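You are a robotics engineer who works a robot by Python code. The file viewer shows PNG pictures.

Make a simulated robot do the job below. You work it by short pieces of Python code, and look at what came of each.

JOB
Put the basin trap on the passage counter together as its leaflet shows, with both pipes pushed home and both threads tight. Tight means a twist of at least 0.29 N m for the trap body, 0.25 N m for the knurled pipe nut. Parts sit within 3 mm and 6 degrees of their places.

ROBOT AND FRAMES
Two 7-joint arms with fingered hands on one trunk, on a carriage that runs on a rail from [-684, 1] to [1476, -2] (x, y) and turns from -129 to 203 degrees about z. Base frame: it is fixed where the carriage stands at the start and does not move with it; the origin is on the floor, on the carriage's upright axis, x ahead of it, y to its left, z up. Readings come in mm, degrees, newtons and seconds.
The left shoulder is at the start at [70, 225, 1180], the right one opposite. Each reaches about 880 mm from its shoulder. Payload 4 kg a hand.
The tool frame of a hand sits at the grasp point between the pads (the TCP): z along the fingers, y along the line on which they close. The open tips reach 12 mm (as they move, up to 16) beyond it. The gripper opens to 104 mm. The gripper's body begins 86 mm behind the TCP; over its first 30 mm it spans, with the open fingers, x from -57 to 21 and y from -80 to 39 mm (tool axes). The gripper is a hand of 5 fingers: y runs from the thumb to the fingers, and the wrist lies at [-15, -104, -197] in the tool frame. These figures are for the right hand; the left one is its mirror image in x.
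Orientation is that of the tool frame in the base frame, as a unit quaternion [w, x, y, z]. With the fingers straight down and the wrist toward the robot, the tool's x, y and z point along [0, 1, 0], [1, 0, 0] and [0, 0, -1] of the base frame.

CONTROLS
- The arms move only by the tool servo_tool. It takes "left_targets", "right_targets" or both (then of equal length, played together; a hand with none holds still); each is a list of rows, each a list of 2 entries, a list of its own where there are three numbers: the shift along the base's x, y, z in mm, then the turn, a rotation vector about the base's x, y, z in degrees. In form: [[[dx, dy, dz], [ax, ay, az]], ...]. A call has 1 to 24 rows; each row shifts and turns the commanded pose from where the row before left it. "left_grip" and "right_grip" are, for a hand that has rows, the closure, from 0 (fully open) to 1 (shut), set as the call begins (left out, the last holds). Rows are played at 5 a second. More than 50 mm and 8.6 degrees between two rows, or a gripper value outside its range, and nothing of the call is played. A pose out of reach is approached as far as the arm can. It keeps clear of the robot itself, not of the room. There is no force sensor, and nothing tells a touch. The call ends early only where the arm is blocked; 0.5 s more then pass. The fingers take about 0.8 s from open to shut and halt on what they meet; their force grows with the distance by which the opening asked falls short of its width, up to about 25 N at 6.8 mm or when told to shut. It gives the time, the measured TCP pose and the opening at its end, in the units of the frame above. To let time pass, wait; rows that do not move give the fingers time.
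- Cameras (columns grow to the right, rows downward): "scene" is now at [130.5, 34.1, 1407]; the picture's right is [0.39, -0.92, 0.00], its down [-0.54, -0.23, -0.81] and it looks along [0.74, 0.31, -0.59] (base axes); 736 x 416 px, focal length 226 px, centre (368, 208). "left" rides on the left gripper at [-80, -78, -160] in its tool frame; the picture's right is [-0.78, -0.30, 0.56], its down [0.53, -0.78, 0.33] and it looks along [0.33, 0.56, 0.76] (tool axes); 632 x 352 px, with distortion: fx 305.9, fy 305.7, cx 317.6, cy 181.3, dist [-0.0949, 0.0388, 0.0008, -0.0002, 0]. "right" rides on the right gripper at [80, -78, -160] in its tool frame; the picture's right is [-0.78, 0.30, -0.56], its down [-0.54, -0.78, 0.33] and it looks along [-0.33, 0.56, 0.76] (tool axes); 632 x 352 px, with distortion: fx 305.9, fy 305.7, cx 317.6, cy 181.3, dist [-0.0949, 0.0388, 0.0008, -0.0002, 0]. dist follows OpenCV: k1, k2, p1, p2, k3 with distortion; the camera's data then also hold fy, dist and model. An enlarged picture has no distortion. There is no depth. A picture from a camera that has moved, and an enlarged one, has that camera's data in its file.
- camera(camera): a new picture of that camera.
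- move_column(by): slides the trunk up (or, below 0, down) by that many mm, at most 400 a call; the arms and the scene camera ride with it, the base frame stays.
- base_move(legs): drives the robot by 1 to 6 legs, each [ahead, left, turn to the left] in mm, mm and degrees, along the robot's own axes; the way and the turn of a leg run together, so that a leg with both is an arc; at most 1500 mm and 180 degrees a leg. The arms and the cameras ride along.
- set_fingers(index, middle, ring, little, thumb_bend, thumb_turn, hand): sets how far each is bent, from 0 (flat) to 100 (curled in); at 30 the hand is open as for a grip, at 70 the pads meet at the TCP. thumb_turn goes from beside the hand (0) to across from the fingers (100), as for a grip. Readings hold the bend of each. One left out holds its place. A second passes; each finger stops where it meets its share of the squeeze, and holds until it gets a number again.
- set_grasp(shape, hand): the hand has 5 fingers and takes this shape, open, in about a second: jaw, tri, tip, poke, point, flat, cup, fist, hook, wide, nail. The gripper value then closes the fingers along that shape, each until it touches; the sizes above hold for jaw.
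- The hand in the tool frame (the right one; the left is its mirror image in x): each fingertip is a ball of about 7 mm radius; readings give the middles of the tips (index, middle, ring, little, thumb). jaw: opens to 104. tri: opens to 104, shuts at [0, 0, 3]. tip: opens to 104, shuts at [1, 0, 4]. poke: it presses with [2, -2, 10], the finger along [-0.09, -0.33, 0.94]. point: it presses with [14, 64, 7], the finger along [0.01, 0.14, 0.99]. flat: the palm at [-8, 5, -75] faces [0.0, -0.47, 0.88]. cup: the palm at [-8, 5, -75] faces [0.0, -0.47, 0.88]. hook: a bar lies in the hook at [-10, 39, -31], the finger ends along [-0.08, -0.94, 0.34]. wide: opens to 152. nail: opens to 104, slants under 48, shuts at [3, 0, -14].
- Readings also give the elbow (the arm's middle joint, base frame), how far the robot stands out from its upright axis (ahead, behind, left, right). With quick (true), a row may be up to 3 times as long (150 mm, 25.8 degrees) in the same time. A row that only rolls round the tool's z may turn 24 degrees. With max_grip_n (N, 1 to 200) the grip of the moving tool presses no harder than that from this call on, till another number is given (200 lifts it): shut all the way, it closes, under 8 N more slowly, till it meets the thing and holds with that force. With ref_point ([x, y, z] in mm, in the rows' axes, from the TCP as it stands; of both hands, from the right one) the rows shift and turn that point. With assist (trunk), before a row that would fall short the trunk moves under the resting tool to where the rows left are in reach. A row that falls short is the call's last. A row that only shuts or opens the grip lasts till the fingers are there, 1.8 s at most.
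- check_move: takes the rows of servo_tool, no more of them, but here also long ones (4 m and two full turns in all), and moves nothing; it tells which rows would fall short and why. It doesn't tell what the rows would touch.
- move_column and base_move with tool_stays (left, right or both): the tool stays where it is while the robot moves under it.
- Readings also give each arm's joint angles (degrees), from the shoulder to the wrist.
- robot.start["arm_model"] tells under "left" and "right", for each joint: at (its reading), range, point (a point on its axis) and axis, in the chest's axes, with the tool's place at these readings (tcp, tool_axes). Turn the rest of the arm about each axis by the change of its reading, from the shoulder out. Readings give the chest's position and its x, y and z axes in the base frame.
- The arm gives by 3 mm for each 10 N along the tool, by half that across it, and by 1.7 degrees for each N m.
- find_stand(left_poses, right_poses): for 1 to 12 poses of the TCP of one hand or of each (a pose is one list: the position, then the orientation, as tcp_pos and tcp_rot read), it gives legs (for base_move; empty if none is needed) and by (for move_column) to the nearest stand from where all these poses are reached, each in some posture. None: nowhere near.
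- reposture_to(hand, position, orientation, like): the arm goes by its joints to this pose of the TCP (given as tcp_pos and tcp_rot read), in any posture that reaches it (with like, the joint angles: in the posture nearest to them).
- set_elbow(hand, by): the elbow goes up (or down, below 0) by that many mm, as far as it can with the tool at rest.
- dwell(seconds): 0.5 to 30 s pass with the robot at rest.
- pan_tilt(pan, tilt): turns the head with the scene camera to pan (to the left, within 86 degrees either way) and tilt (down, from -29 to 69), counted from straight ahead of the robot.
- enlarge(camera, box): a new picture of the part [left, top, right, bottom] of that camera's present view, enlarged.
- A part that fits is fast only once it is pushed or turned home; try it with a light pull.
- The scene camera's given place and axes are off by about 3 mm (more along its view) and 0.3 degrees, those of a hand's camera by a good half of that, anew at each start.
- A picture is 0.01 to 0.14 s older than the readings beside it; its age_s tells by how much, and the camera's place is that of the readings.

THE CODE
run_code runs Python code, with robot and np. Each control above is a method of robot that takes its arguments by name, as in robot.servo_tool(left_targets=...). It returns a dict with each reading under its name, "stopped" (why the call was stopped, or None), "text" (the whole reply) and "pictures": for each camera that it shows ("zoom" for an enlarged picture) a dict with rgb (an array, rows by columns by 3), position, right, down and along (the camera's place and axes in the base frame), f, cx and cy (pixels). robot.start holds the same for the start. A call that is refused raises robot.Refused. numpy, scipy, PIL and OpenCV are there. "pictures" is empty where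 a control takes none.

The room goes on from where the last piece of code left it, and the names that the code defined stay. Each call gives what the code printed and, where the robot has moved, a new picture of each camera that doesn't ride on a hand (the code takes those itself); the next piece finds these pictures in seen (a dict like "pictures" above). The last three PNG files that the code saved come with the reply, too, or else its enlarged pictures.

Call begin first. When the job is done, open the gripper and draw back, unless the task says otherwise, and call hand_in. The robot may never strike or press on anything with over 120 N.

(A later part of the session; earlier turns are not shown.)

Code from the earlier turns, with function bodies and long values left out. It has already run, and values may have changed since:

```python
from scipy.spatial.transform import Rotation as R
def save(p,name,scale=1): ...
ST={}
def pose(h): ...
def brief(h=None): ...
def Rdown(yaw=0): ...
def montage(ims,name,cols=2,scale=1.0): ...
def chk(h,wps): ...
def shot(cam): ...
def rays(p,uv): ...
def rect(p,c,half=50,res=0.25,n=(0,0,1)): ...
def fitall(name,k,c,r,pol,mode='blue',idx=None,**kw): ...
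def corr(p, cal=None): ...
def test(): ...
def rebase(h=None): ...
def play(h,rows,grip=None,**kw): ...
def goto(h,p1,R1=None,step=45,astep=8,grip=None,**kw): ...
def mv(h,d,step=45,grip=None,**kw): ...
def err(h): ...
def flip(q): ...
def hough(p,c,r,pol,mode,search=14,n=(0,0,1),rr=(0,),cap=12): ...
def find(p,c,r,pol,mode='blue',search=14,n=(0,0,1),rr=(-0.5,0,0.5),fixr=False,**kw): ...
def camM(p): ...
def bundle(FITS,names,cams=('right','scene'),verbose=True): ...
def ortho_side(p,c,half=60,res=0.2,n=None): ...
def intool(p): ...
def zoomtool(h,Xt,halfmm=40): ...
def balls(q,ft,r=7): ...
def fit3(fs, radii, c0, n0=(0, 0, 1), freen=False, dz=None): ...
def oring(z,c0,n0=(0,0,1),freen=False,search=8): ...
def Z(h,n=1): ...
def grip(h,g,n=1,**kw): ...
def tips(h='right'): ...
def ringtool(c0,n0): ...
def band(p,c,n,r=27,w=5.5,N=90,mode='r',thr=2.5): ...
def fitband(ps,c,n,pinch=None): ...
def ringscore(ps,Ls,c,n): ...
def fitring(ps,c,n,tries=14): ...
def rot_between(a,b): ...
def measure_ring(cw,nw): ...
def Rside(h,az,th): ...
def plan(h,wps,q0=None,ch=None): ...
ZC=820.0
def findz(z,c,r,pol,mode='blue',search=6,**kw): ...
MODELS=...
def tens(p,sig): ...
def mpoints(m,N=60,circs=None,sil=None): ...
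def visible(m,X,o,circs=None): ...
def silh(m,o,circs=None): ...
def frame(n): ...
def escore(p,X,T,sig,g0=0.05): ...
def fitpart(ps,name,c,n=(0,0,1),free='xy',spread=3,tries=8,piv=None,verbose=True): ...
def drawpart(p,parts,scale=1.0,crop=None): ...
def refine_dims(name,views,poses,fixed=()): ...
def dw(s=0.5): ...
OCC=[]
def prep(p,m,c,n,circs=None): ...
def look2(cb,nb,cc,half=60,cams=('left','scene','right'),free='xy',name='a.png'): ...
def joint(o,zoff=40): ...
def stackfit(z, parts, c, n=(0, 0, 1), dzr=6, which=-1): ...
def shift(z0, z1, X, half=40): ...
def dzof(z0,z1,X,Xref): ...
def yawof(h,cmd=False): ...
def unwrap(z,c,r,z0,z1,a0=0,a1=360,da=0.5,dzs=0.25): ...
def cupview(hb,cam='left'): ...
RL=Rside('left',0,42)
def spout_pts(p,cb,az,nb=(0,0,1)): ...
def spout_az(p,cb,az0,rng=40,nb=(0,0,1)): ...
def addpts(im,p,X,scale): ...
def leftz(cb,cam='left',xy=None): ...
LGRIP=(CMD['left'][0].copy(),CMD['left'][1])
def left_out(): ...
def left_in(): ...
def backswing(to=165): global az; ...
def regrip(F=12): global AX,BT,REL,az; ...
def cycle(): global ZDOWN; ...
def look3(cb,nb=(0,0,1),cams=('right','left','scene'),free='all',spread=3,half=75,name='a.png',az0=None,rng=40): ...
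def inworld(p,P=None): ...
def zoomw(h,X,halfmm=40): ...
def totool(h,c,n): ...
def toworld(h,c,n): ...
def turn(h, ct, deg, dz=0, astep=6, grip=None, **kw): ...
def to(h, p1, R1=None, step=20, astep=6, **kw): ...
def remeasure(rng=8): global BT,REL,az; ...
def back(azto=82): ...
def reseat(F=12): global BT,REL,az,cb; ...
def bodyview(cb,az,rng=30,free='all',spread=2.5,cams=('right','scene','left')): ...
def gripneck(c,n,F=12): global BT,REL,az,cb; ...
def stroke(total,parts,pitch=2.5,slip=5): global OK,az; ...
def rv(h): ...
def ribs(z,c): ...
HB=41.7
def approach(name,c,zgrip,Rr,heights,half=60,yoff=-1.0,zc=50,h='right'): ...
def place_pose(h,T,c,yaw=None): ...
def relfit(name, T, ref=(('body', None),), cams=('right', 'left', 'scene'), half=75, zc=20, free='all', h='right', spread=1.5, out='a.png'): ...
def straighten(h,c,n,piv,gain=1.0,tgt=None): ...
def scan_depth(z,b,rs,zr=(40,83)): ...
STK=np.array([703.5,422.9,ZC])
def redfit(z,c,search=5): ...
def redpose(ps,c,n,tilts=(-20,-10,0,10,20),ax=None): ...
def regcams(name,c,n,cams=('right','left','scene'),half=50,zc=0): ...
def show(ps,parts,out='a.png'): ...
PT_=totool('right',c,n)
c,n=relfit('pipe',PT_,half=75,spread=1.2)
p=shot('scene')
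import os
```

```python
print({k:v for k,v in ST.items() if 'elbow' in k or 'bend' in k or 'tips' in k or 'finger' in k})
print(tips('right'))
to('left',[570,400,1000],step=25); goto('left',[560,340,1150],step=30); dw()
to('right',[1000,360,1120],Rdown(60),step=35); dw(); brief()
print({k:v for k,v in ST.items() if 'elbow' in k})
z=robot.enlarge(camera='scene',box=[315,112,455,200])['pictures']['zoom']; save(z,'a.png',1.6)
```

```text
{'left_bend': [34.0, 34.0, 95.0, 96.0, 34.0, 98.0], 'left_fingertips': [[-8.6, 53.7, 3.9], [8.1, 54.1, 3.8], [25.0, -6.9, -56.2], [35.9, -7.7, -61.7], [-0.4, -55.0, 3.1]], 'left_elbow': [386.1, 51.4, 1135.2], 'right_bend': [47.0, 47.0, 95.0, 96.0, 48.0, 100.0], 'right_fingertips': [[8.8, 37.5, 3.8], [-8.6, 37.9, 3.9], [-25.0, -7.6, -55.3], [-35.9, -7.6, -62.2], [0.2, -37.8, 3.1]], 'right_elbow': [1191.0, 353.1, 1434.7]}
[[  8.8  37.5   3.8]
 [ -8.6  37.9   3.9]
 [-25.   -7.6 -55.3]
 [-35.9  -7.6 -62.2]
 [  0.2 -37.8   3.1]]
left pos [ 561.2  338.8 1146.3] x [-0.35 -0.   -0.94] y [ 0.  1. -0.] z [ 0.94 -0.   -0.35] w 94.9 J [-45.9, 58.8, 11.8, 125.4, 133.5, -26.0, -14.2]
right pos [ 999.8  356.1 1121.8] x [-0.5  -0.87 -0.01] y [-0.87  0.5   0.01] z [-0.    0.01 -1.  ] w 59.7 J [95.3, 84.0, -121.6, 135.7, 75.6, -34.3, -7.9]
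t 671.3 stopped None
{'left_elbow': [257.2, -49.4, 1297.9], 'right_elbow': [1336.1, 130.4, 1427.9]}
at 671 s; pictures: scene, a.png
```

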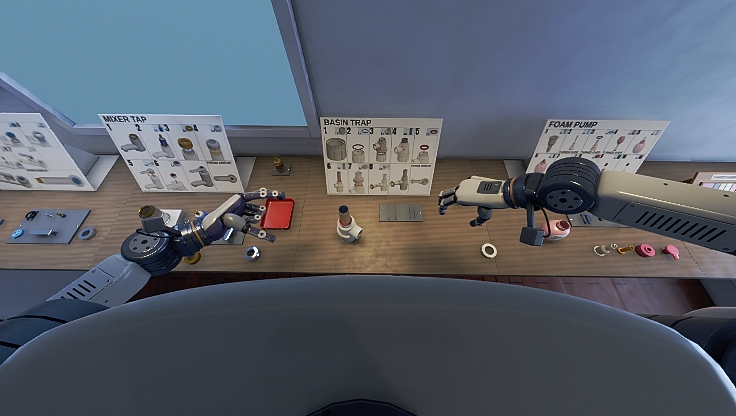

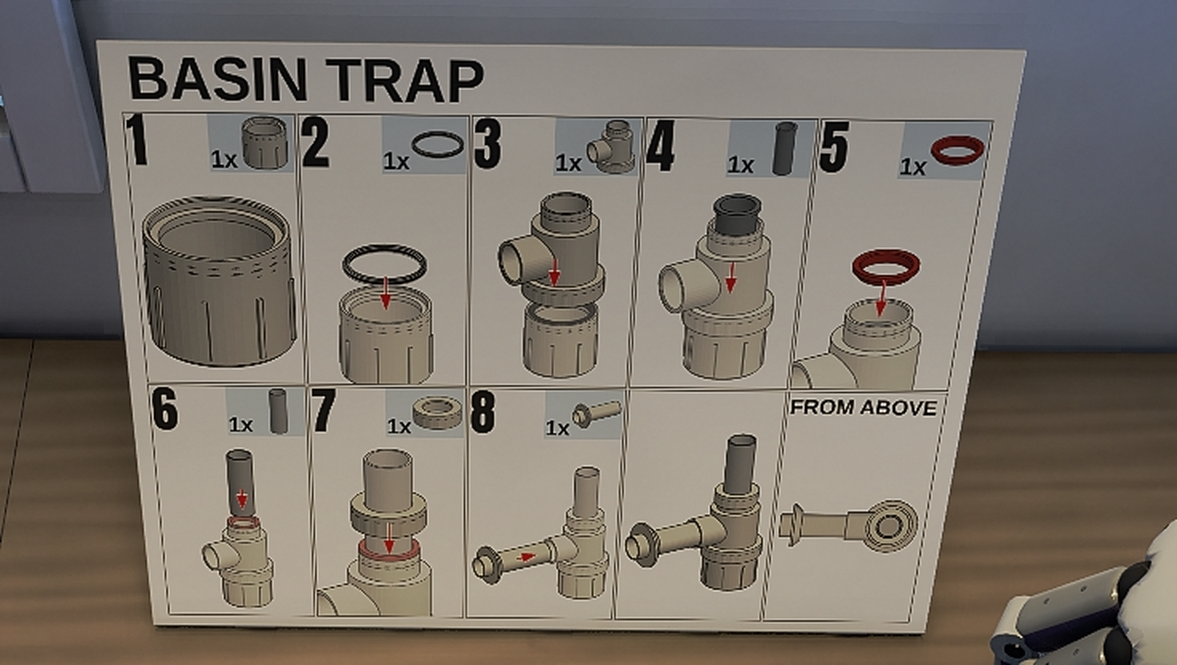

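```python
NUT=np.array([1213.9,359.9,ZC])
def Rtilt(yaw,pitch):  # Rdown(yaw) leaning so that 'up' has a +x tool component
    return Rdown(yaw)*R.from_euler('y',90-pitch,degrees=True)
print(Rtilt(0,80).inv().apply([0,0,1]), Rside('right',180,80).inv().apply([0,0,1]), Rside('right',180,80).as_matrix().round(2), Rtilt(0,80).as_matrix().round(2))
rebase('right')
for yaw in (0,40,80,120):
    print(yaw); plan('right',[(NUT+[0,0,150],Rdown(yaw)),(NUT+[0,0,12],Rdown(yaw))])
chk('right',[(NUT+[0,0,150],Rdown(60)),(NUT+[0,0,12],Rdown(60))])
```

```text
[ 0.17  0.   -0.98] [ 0.17  0.   -0.98] [[-0.98  0.   -0.17]
 [ 0.    1.    0.  ]
 [ 0.17  0.   -0.98]] [[-0.98  0.   -0.17]
 [ 0.    1.    0.  ]
 [ 0.17  0.   -0.98]]
0
[1213.9  359.9  970. ] err 0.0 [ 20.  90. -76. 114.  -6. -24.  96.] [1341.   87. 1416.]
[1213.9  359.9  832. ] err 0.0 [ -2.  68. -55.  89. -20. -18.  97.] [1309.   82. 1287.]
40
[1213.9  359.9  970. ] err 0.0 [ 27.  89. -78. 101. 143. -14. -83.] [1340.   90. 1413.]
[1213.9  359.9  832. ] err 0.0 [-12.  59. -27.  76. 113. -27. -80.] [1287.   55. 1248.]
80
[1213.9  359.9  970. ] err 0.0 [  25.   81.  -65.   88.  131.  -49. -105.] [1334.  112. 1374.]
[1213.9  359.9  832. ] err 0.0 [   5.   54.  -32.   61.  108.  -60. -112.] [1269.  108. 1225.]
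120
[1213.9  359.9  970. ] err 0.0 [  28.   70.  -56.   80.  110.  -80. -124.] [1314.  145. 1323.]
[1213.9  359.9  832. ] err 0.0 [  21.   49.  -45.   51.   96.  -81. -139.] [1247.  172. 1220.]
every row is in reach
right fingertips at the last pose, as now bent (base frame): [[1177.0, 372.0, 828.0], [1185.0, 389.0, 828.0], [1232.0, 380.0, 887.0], [1238.0, 389.0, 894.0], [1246.0, 343.0, 829.0]]
at 671 s; pictures: scene
```

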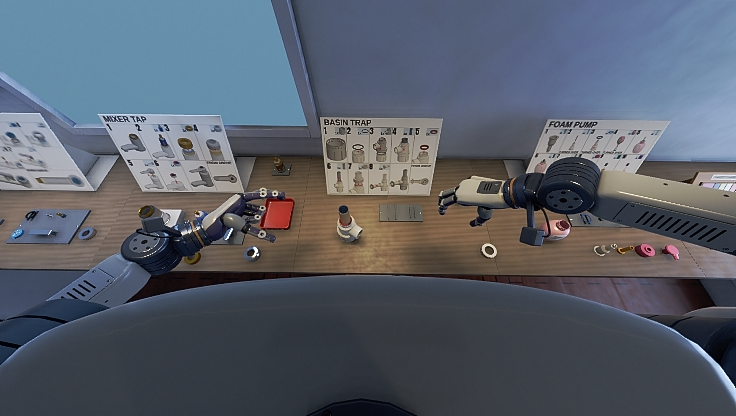

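```python
print(MODELS['red']['circ'],MODELS['red']['sol'](MODELS['red']['circ']))
MODELS['nut']=dict(circ=[[15.5,25.6],[15.5,16.4],[0,25.6]],sol=lambda c:[(0,c[0][0],c[0][1])])
Rn=Rtilt(100,82)
plan('right',[(NUT+[0,0,200],Rn),(NUT+[0,0,12],Rn)])
to('right',NUT+[0,0,200],Rn,step=30,grip=0.25); goto('right',NUT+[0,0,90],step=20); dw(); brief()
OCC.clear(); z=zoomw('right',NUT+[0,0,8],50); c,n=fitpart(z,'nut',NUT,spread=3)
montage([z['rgb'],drawpart(z,[('nut',c,n)],1.0)],'a.png',2,1.3)
```

```text
[[5.2, 21.4], [5.2, 17.0], [2.9, 21.4], [4.3, 16.3], [0, 16.3]] [(2.9, 5.2, 21.4), (0, 2.9, 18.2)]
[1213.9  359.9 1020. ] err 0.0 [  37.   77.  -65.   85.  120.  -76. -104.] [1328.  137. 1364.]
[1213.9  359.9  832. ] err 0.0 [  21.   48.  -43.   48.   99.  -78. -121.] [1244.  171. 1216.]
left pos [ 559.6  339.9 1146.2] x [-0.35 -0.   -0.94] y [ 0.  1. -0.] z [ 0.94 -0.   -0.35] w 94.9 J [-45.9, 58.8, 11.8, 125.4, 133.5, -26.0, -14.2]
right pos [1213.2  363.   912.8] x [ 0.17 -0.97  0.14] y [-0.99 -0.17 -0.  ] z [ 0.03 -0.14 -0.99] w 75.8 J [63.0, 64.7, -115.7, 68.2, 140.9, -60.3, -122.4]
t 675.5 stopped None
nut at [1214.55  361.25  820.  ] n [0.0, 0.0, 1.0] score 0.85
at 676 s; pictures: scene, a.png
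```

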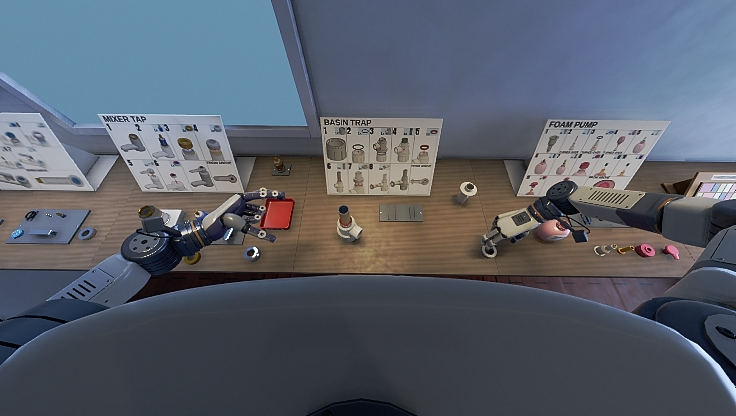

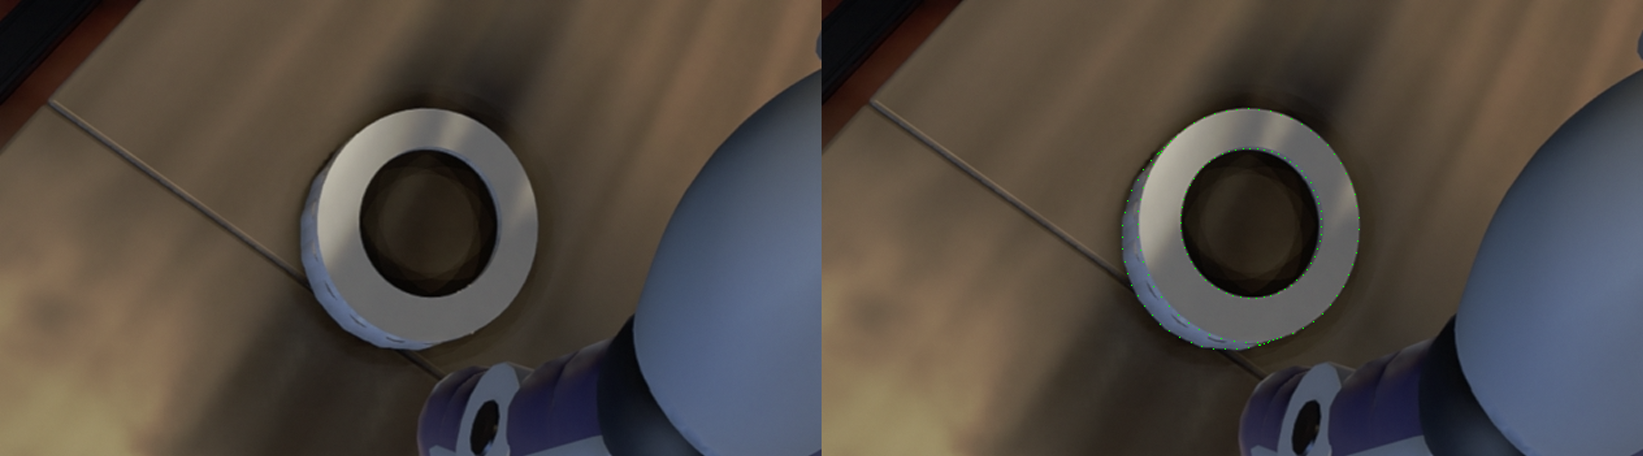

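```python
NUT=c.copy(); ims=[]
for dz in (35,15):
    to('right',NUT+[0,0,10.5+dz]-Rn.apply([0,-1.0,3.7]),Rn,step=10); dw(); OCC.clear()
    z=zoomw('right',NUT+[0,0,8],55); c,n=fitpart(z,'nut',NUT,tries=3,spread=1.5); ims.append(drawpart(z,[('nut',c,n)],1.2)); print(pose('right')[0],totool('right',c+[0,0,10.5],n)[0])
    NUT=c
montage(ims,'a.png',2)
```

```text
nut at [1214.17  360.9   820.  ] n [0.0, 0.0, 1.0] score 0.83
[1213.3  362.3  868.6] [-3.65 -0.74 37.95]
nut at [1214.84  360.48  820.  ] n [0.0, 0.0, 1.0] score 0.77
[1214.9  359.   848.1] [-3.86 -0.1  17.24]
at 679 s; pictures: scene, a.png
```

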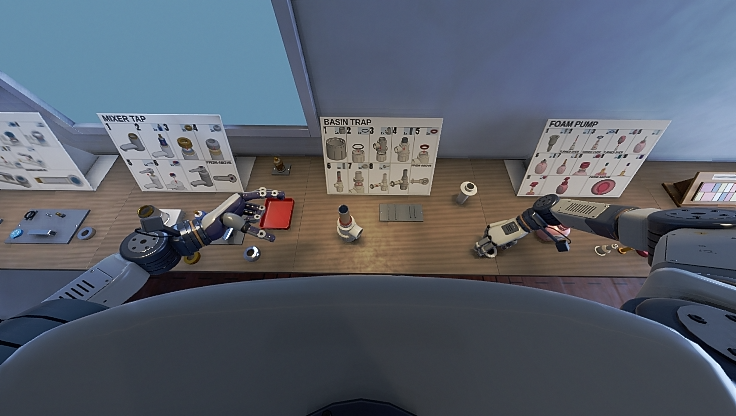

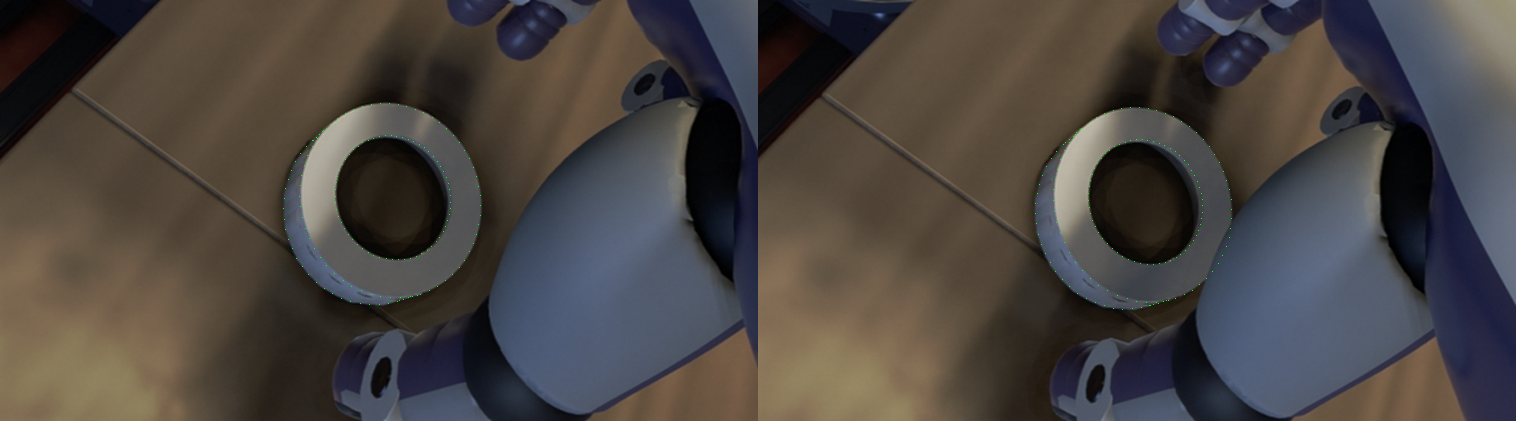

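```python
to('right',NUT+[0,0.6,10.5]-Rn.apply([0,-1.0,3.7]),Rn,step=6); dw(); brief()
z=zoomw('right',NUT+[0,0,8],55); c,n=fitpart(z,'nut',NUT,tries=3,spread=1.5); print(pose('right')[0],totool('right',c+[0,0,10.5],n)[0])
p,Rr=pose('right'); print((p+Rr.apply(tips('right')))-c)
montage([drawpart(z,[('nut',c,n)],1.3)],'a.png',1)
```

```text
left pos [ 559.6  339.9 1146.1] x [-0.35 -0.   -0.94] y [ 0.  1. -0.] z [ 0.94 -0.   -0.35] w 94.9 J [-45.7, 58.6, 11.5, 125.2, 133.4, -26.1, -14.4]
right pos [1212.9  361.8  834.2] x [ 0.17 -0.97  0.15] y [-0.99 -0.17 -0.  ] z [ 0.03 -0.14 -0.99] w 75.8 J [46.7, 53.3, -103.7, 48.4, 142.4, -63.1, -130.4]
t 680.2 stopped None
nut at [1214.16  359.93  820.  ] n [0.0, 0.0, 1.0] score 0.75
[1212.9  361.8  834.2] [ 1.49 -0.91  3.96]
[[-45.23 -15.52  10.63]
 [-48.29   2.17   8.99]
 [  0.46  35.47  65.28]
 [ -1.58  47.08  70.51]
 [ 45.8    9.66  11.77]]
at 680 s; pictures: scene, a.png
```

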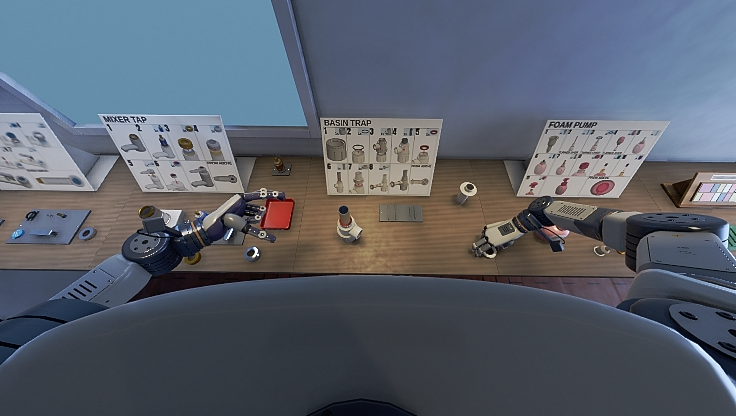

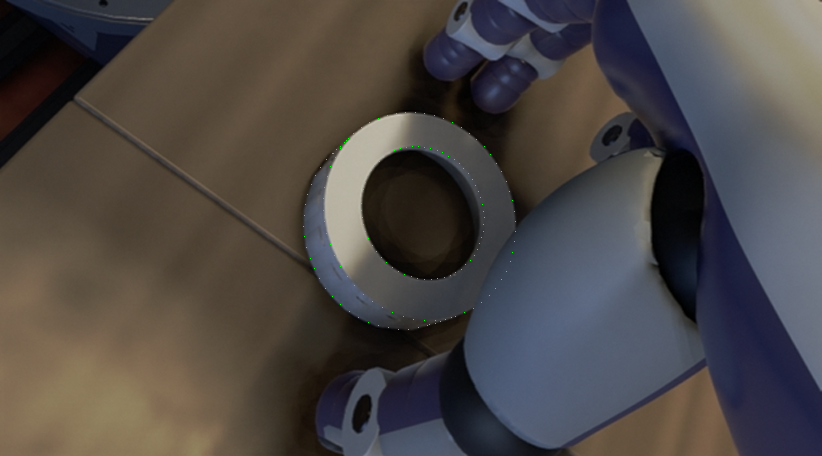

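```python
grip('right',0.42,1,max_grip_n=7); grip('right',1.0,3,max_grip_n=7); dw(); brief(); print(tips('right'))
z1=zoomw('right',NUT+[0,0,8],55); c,n=fitpart(z1,'nut',NUT,tries=3,spread=1.5,free='xy'); T0=totool('right',c,n); print(T0)
grip('right',1.0,2,max_grip_n=12); mv('right',[0,0,16],step=8); dw(); brief()
c,n=toworld('right',*T0); z=zoomw('right',c+[0,0,8],55); c2,n2=fitpart(z,'nut',c,n,tries=3,spread=1.0,free='all'); print(c,n,totool('right',c2,n2))
montage([drawpart(z1,[('nut',NUT,(0,0,1))],1.3),drawpart(z,[('nut',c,n)],1.3)],'a.png',2)
```

```text
left pos [ 559.6  339.8 1146.2] x [-0.35 -0.   -0.94] y [ 0.  1. -0.] z [ 0.94 -0.   -0.35] w 94.9 J [-45.7, 58.6, 11.5, 125.2, 133.4, -26.1, -14.4]
right pos [1213.   361.8  834.3] x [ 0.17 -0.97  0.15] y [-0.99 -0.17 -0.01] z [ 0.03 -0.14 -0.99] w 43.6 J [46.8, 53.4, -103.7, 48.4, 142.4, -63.1, -130.3]
t 683.1 stopped None
[[  8.8  29.1   4.4]
 [ -9.   28.2   4.3]
 [-25.3  -6.6 -63.5]
 [-35.9  -7.3 -69.1]
 [ -0.1 -30.6   3.3]]
nut at [1214.08  359.77  820.  ] n [0.0, 0.0, 1.0] score 0.69
(array([ 0.07, -0.63, 14.47]), array([ 0.15, -0.01, -0.99]))
left pos [ 559.6  339.8 1146.2] x [-0.35 -0.   -0.94] y [ 0.  1. -0.] z [ 0.94 -0.   -0.35] w 94.9 J [-45.7, 58.6, 11.5, 125.2, 133.4, -26.1, -14.4]
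right pos [1215.   361.2  849.8] x [ 0.18 -0.97  0.14] y [-0.98 -0.18  0.  ] z [ 0.02 -0.14 -0.99] w 41.5 J [48.2, 55.8, -103.5, 52.2, 141.0, -63.3, -129.0]
t 685.1 stopped None
nut at [1215.26  359.34  834.14] n [0.012, -0.004, 1.0] score 0.69
[1215.95  359.19  835.49] [ 0.01 -0.    1.  ] (array([-0.4 ,  0.  , 15.76]), array([ 0.15, -0.01, -0.99]))
at 685 s; pictures: scene, a.png
```

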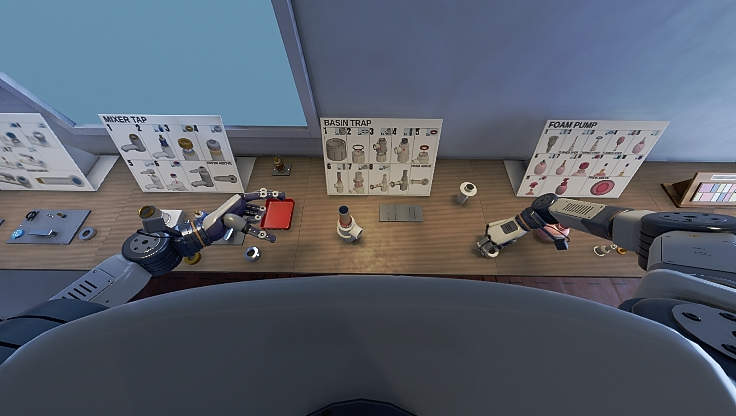

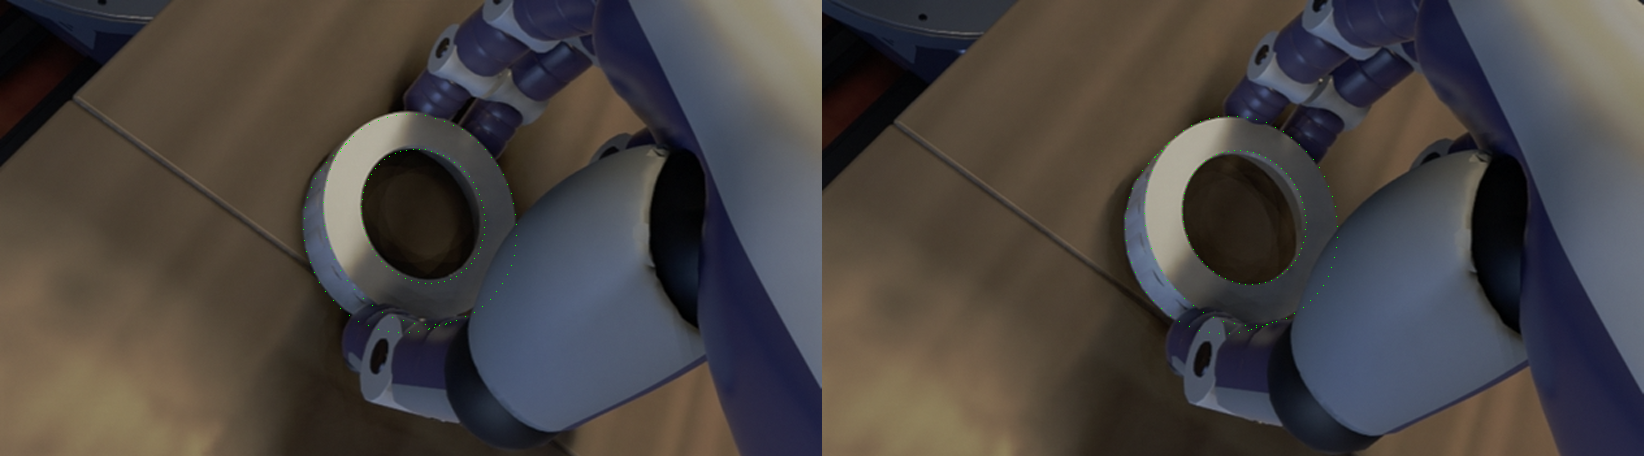

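```python
TN=(np.array([-0.2,-0.4,15.0]),np.array([0.147,-0.01,-0.989]))
goto('right',[1180,360,1000],step=25); goto('right',[1000,390,1090],step=30); goto('right',[780,410,1075],Rtilt(80,82),step=30); dw(); brief()
import types
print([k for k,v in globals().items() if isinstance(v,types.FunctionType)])
print(ST['right_elbow'],ST['left_elbow'],LGRIP)
```

```text
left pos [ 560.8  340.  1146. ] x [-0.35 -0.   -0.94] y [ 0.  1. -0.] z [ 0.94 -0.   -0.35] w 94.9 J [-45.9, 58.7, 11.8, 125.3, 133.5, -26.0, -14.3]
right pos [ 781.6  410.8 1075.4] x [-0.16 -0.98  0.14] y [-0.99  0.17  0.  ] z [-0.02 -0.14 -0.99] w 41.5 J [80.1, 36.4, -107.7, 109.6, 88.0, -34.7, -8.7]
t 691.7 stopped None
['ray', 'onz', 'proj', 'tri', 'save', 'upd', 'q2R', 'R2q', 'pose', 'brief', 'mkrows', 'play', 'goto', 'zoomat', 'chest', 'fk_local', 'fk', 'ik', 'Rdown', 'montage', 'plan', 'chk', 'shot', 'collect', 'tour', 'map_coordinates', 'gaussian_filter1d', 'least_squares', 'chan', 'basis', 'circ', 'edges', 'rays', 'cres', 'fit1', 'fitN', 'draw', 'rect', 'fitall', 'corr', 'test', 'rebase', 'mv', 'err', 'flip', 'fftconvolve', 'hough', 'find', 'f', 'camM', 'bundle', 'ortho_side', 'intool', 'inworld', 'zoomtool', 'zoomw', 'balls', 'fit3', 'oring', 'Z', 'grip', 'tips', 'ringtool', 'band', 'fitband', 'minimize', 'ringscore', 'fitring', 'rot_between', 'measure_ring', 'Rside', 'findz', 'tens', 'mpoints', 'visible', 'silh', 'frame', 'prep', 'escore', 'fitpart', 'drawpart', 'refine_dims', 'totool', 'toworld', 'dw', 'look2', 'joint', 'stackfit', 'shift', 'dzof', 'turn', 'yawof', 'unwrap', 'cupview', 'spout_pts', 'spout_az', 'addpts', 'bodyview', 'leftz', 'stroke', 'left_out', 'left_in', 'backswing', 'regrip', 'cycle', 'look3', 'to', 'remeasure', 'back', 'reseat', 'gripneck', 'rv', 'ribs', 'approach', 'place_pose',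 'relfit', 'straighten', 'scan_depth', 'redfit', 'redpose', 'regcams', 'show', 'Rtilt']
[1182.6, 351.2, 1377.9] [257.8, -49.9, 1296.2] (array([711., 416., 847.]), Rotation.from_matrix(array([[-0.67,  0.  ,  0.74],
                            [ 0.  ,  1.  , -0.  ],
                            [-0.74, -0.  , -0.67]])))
at 692 s; pictures: scene
```

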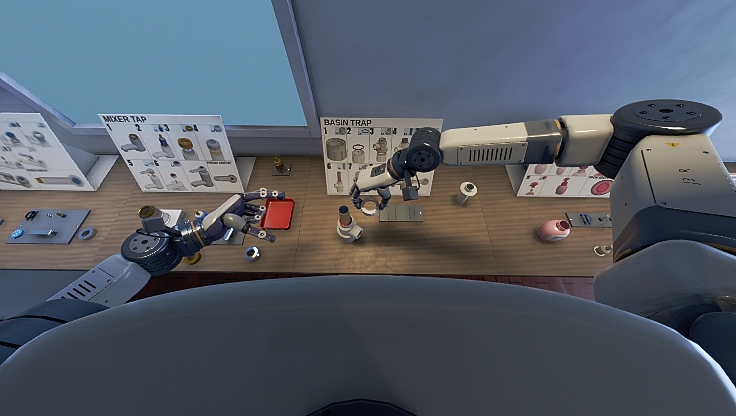

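```python
to('left',[570,400,1010],step=25); brief(); print(ST['left_elbow'])
goto('left',[595,430,950],step=20); dw(); brief(); print(ST['left_elbow'])
```

```text
left pos [ 568.3  398.6 1008.8] x [-0.35 -0.   -0.94] y [ 0.  1. -0.] z [ 0.94 -0.   -0.35] w 94.9 J [-17.4, 44.2, -12.8, 97.2, 129.3, -35.3, -25.2]
right pos [ 782.   411.1 1075.6] x [-0.16 -0.98  0.14] y [-0.99  0.17  0.  ] z [-0.02 -0.14 -0.99] w 41.5 J [80.2, 36.4, -107.7, 109.7, 88.0, -34.7, -8.6]
t 693.4 stopped None
[316.0, 8.4, 1188.5]
left pos [592.3 430.8 951.8] x [-0.35 -0.   -0.94] y [ 0.  1. -0.] z [ 0.94 -0.   -0.35] w 94.9 J [-8.0, 34.9, -17.8, 83.4, 125.8, -38.8, -29.8]
right pos [ 782.   410.9 1075.7] x [-0.16 -0.98  0.14] y [-0.99  0.17  0.  ] z [-0.03 -0.14 -0.99] w 42.0 J [80.2, 36.4, -107.7, 109.7, 88.0, -34.7, -8.6]
t 695.1 stopped None
[361.6, 44.2, 1149.9]
at 695 s; pictures: scene
```

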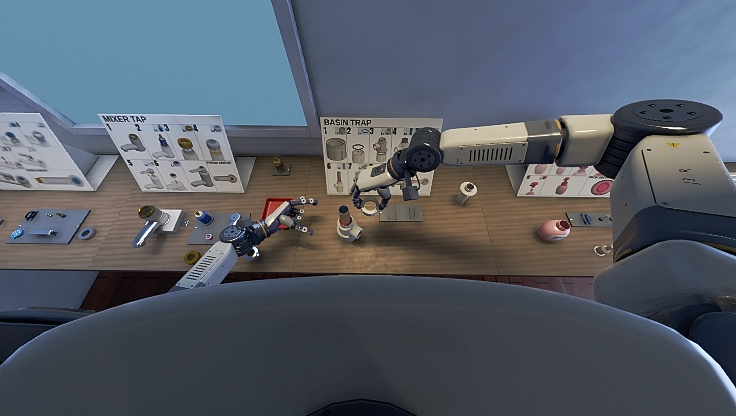

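```python
goto('left',[595,430,915],step=15); dw()
c,n,a,ps=look3(STK+[0,0,HB],az0=-36.5,rng=10,free='xy',spread=1.5); print(STK,c,a)
for p in ps: fitpart(p,'body',STK+[0,0,HB],spread=1.3,tries=3)
```

```text
body at [703.85 422.19 861.7 ] n [0.0, 0.0, 1.0] score 0.55
az [(-33.5, 0.7011153112918839), (-36.0, 0.5274643794538074), (-34.5, 0.7229602401972516)]
[703.5 422.9 820. ] [703.85 422.19 861.7 ] -34.5
body at [702.35 423.42 861.7 ] n [0.0, 0.0, 1.0] score 0.46
body at [704.9  422.19 861.7 ] n [0.0, 0.0, 1.0] score 0.69
body at [703.03 422.34 861.7 ] n [0.0, 0.0, 1.0] score 0.66
at 697 s; pictures: scene, a.png
```

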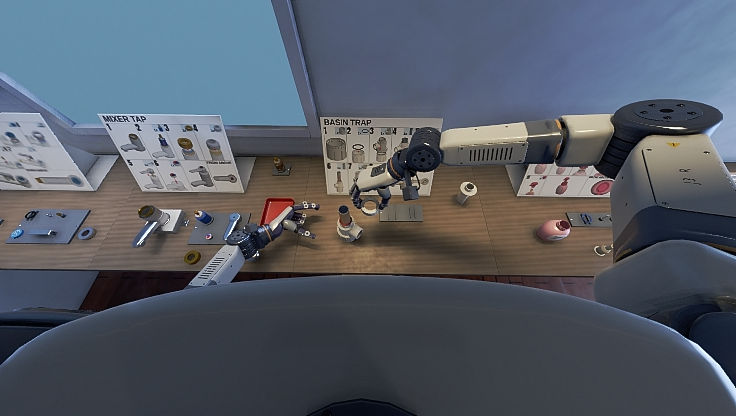

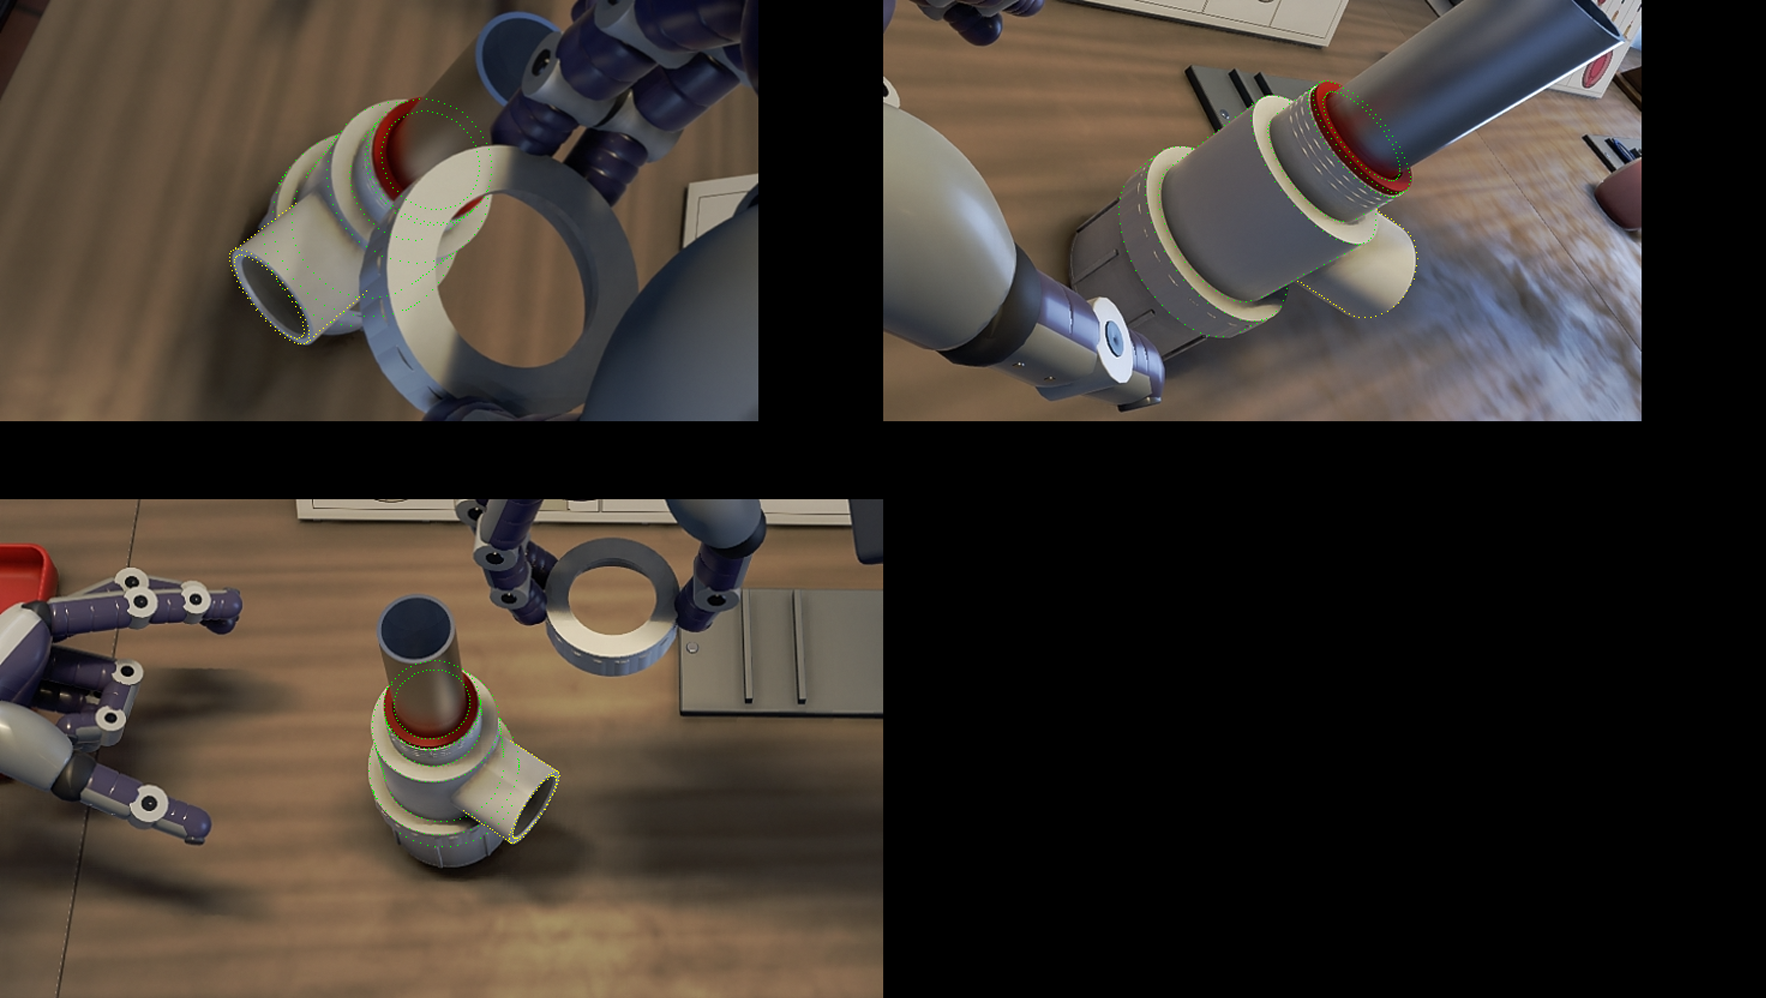

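```python
STK=np.array([703.8,422.4,ZC])
def left_in():
    x,y=STK[0]-1.5,STK[1]+1.5
    to('left',[x-61,y,880],RL,step=20,astep=6,grip=0.1); goto('left',[x-21,y,852],step=15); goto('left',[x,y,845],step=8); dw()
def left_out():
    x,y=pose('left')[0][:2]
    grip('left',0.1,2); to('left',[x-31,y,856],step=12); goto('left',[x-71,y,890],step=20); goto('left',[x-110,y+5,915],Rside('left',0,20),step=20,astep=6); dw()
left_in(); brief()
OCC.clear(); z=zoomw('left',STK+[0,0,55],70); c,n=fitpart(z,'body',STK+[0,0,HB],spread=1.3,tries=3)
p,Rr=pose('left'); print((p+Rr.apply(tips('left')))-(c-[0,0,HB]))
s=zoomw('scene',STK+[0,0,70],70)
montage([drawpart(z,[('body',c,n)],1.2),s['rgb']],'a.png',2)
```

```text
left pos [701.3 420.3 845. ] x [-0.67  0.   -0.74] y [0. 1. 0.] z [ 0.74  0.   -0.67] w 94.9 J [6.5, 33.2, -53.7, 80.5, 89.0, -3.7, -0.9]
right pos [ 782.   410.8 1075.8] x [-0.16 -0.98  0.14] y [-0.99  0.17  0.  ] z [-0.03 -0.14 -0.99] w 42.8 J [80.2, 36.4, -107.6, 109.7, 88.0, -34.7, -8.6]
t 700.9 stopped None
body at [703.67 421.47 861.7 ] n [0.0, 0.0, 1.0] score 0.62
[[  6.43  52.49  28.97]
 [ -4.81  52.97  16.62]
 [-60.9   -7.97  43.95]
 [-72.28  -8.72  39.52]
 [  0.04 -56.17  23.04]]
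at 701 s; pictures: scene, a.png
```

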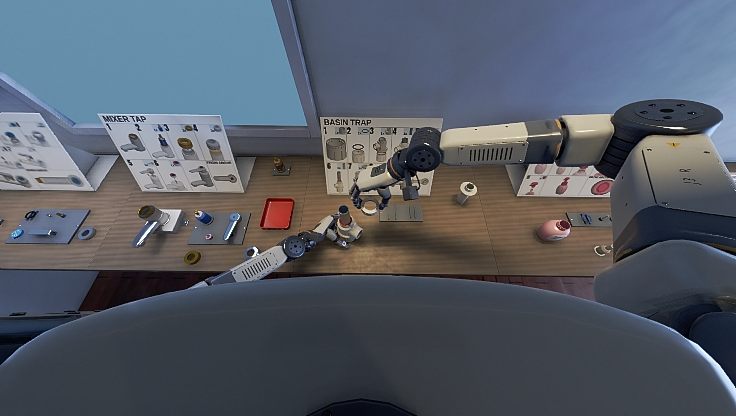

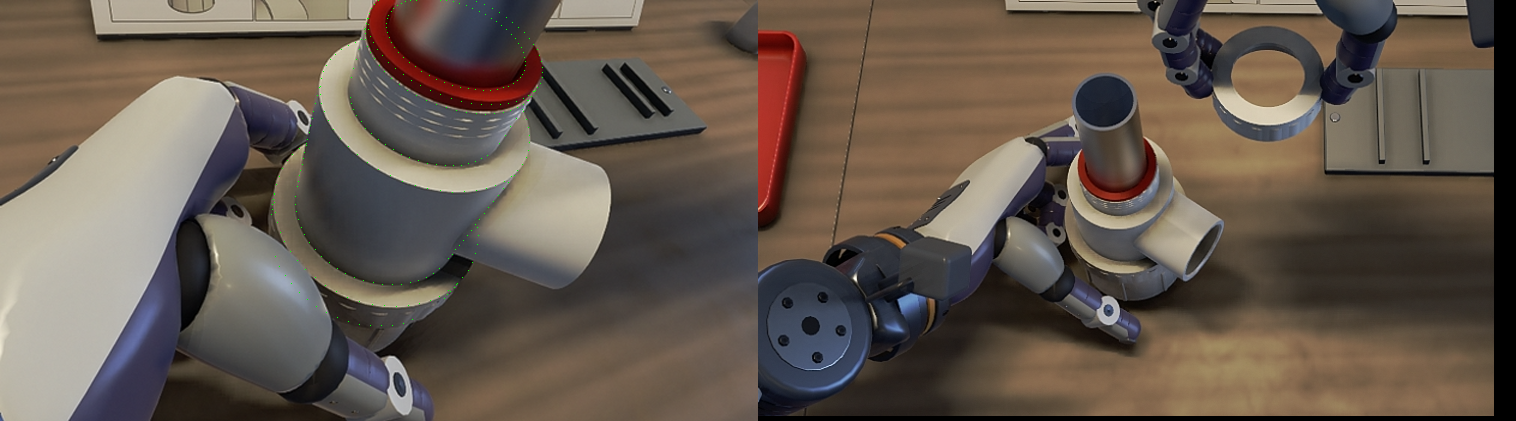

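```python
rebase('left'); mv('left',[-0.3,1.8,0],step=3); dw(); brief()
grip('left',0.28,1,max_grip_n=5); grip('left',1.0,2,max_grip_n=5); dw(); print(ST['left_grip_width']); grip('left',1.0,2,max_grip_n=20); dw(); brief()
c,n,a,ps=look3(STK+[0,0,HB],az0=-35,rng=10,free='all',spread=1.5)
c2,n2=fitpart([zoomw(k,STK+[0,0,180],45) for k in ('right','scene')],'pipe',c+n*(83.4-13.5),n,spread=1.5); print(c2+n2*89.2)
```

```text
left pos [700.6 424.2 845.2] x [-0.67  0.   -0.74] y [0. 1. 0.] z [ 0.74 -0.   -0.67] w 94.9 J [5.8, 32.6, -52.0, 80.3, 87.5, -4.9, -0.5]
right pos [ 781.9  410.9 1075.7] x [-0.16 -0.98  0.14] y [-0.99  0.17  0.  ] z [-0.03 -0.14 -0.99] w 42.8 J [80.2, 36.4, -107.6, 109.7, 88.0, -34.7, -8.6]
t 701.8 stopped None
60.2
left pos [700.8 422.5 844.9] x [-0.67  0.   -0.74] y [0. 1. 0.] z [ 0.74  0.   -0.67] w 55.9 J [5.8, 32.5, -52.0, 80.2, 87.3, -4.8, -0.4]
right pos [ 782.   410.8 1075.8] x [-0.16 -0.98  0.14] y [-0.99  0.17  0.  ] z [-0.03 -0.14 -0.99] w 42.8 J [80.2, 36.4, -107.6, 109.7, 88.0, -34.7, -8.6]
t 706.0 stopped None
body at [701.46 421.23 862.07] n [-0.012, 0.016, 1.0] score 0.57
az [(-34.0, 0.7130397029177611), (-38.5, 0.6538148088828367), (-34.5, 0.7179113660645222)]
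pipe at [700.98 422.2  931.97] n [-0.012, 0.016, 1.0] score 0.61
[ 699.87  423.61 1021.15]
at 706 s; pictures: scene, a.png
```

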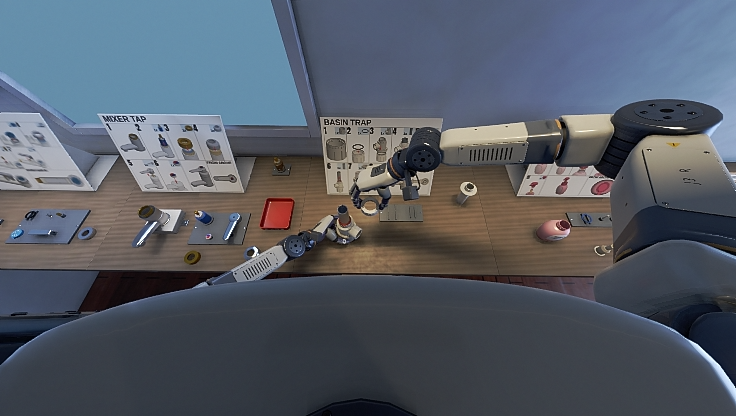

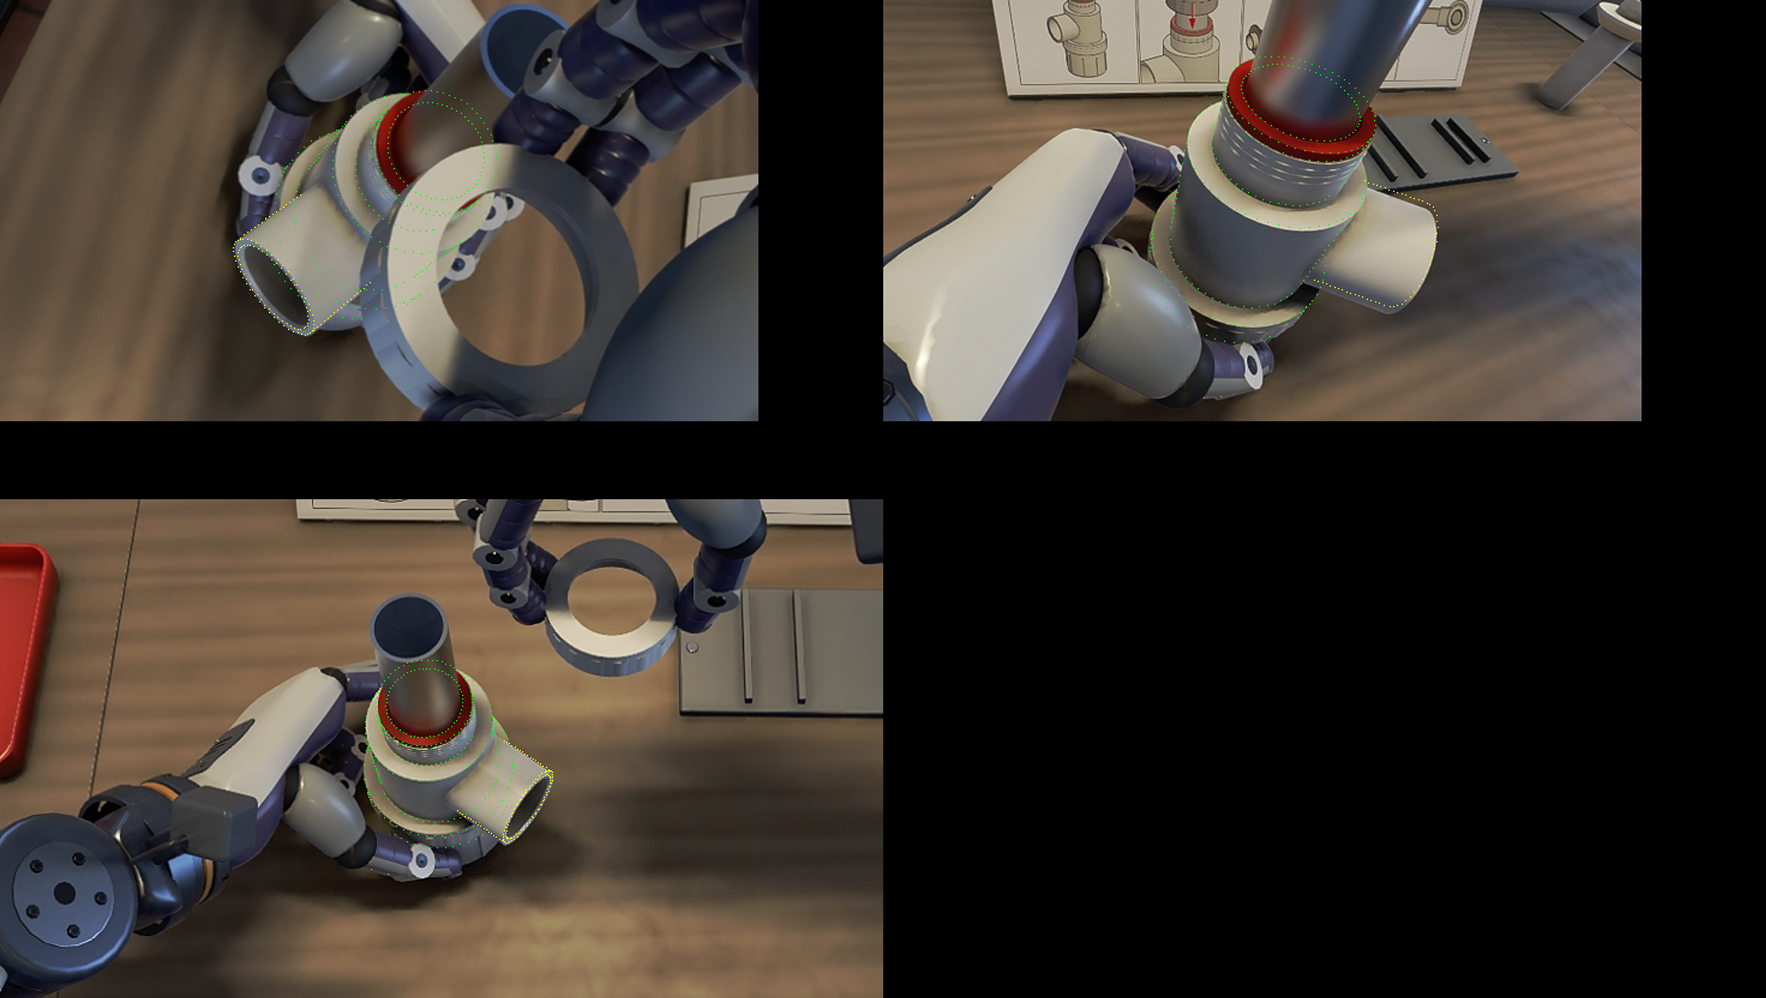

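```python
NS=n.copy(); PT_=c2+n2*89.2; B1=c.copy()
def nutpose(cn,yaw=None,nn=None):
    nn=NS if nn is None else nn
    Rr=pose('right')[1] if yaw is None else Rtilt(yaw,82)
    Rr=rot_between(Rr.apply(TN[1]),nn)*Rr
    return np.array(cn)-Rr.apply(TN[0]),Rr
p,Rr=nutpose(PT_+NS*35,80); to('right',p,Rr,step=20); p,Rr=nutpose(PT_+NS*8,80); goto('right',p,Rr,step=10); dw(); brief()
def nutpipe(cams=('right','scene'),half=50,free='xy'):
    cn,nn=toworld('right',*TN); cp=PT_-NS*89.2; ims=[]; out=[]
    for cam in cams:
        z=zoomw(cam,cn+nn*5,half); OCC[:]=[('pipe',cp,NS)]
        a,na=fitpart(z,'nut',cn,nn,free=free,spread=1.2,tries=3,verbose=False); OCC[:]=[('nutring',a,na)]
        b,nb=fitpart(z,'ptop',PT_-NS*20,NS,spread=1.5,tries=3,verbose=False); b=b+nb*20
        d=a-b; d=d-NS*(d@NS); print(cam,'nut',a,'ptop',b,'lateral',d,'nut bottom over ptop %.1f'%((a-b)@NS),np.round(na,3).tolist()); out.append(d)
        OCC.clear(); im=drawpart(z,[('nut',a,na),('ptop',b-nb*20,nb)],1.3 if cam!='scene' else 2); ims.append(im[205:627,357:1115] if im.shape[1]>900 else im)
    montage(ims,'a.png',2); return out
MODELS['ptop']=dict(circ=[[20,16.0],[20,14.2]],sol=lambda c:[(0,20,16.0)])
MODELS['nutring']=dict(circ=[[15.5,25.6]],sol=lambda c:[])
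o=nutpipe()
```

```text
left pos [700.9 424.8 845.1] x [-0.67  0.   -0.74] y [-0.    1.    0.01] z [ 0.74  0.   -0.67] w 55.7 J [5.6, 32.4, -51.6, 80.0, 89.8, -5.1, -3.2]
right pos [ 695.8  424.8 1043.4] x [-0.18 -0.97  0.16] y [-0.98  0.18 -0.02] z [-0.01 -0.16 -0.99] w 42.8 J [76.3, 20.4, -106.7, 96.0, 85.3, -34.9, -2.4]
t 709.0 stopped None
right nut [ 695.97  422.51 1028.57] ptop [ 699.58  421.3  1021.18] lateral [-3.52  1.09 -0.06] nut bottom over ptop 7.5 [-0.012, 0.016, 1.0]
scene nut [ 697.05  423.34 1028.57] ptop [ 700.21  424.5  1021.14] lateral [-3.07 -1.28 -0.02] nut bottom over ptop 7.5 [-0.012, 0.016, 1.0]
at 709 s; pictures: scene, a.png
```

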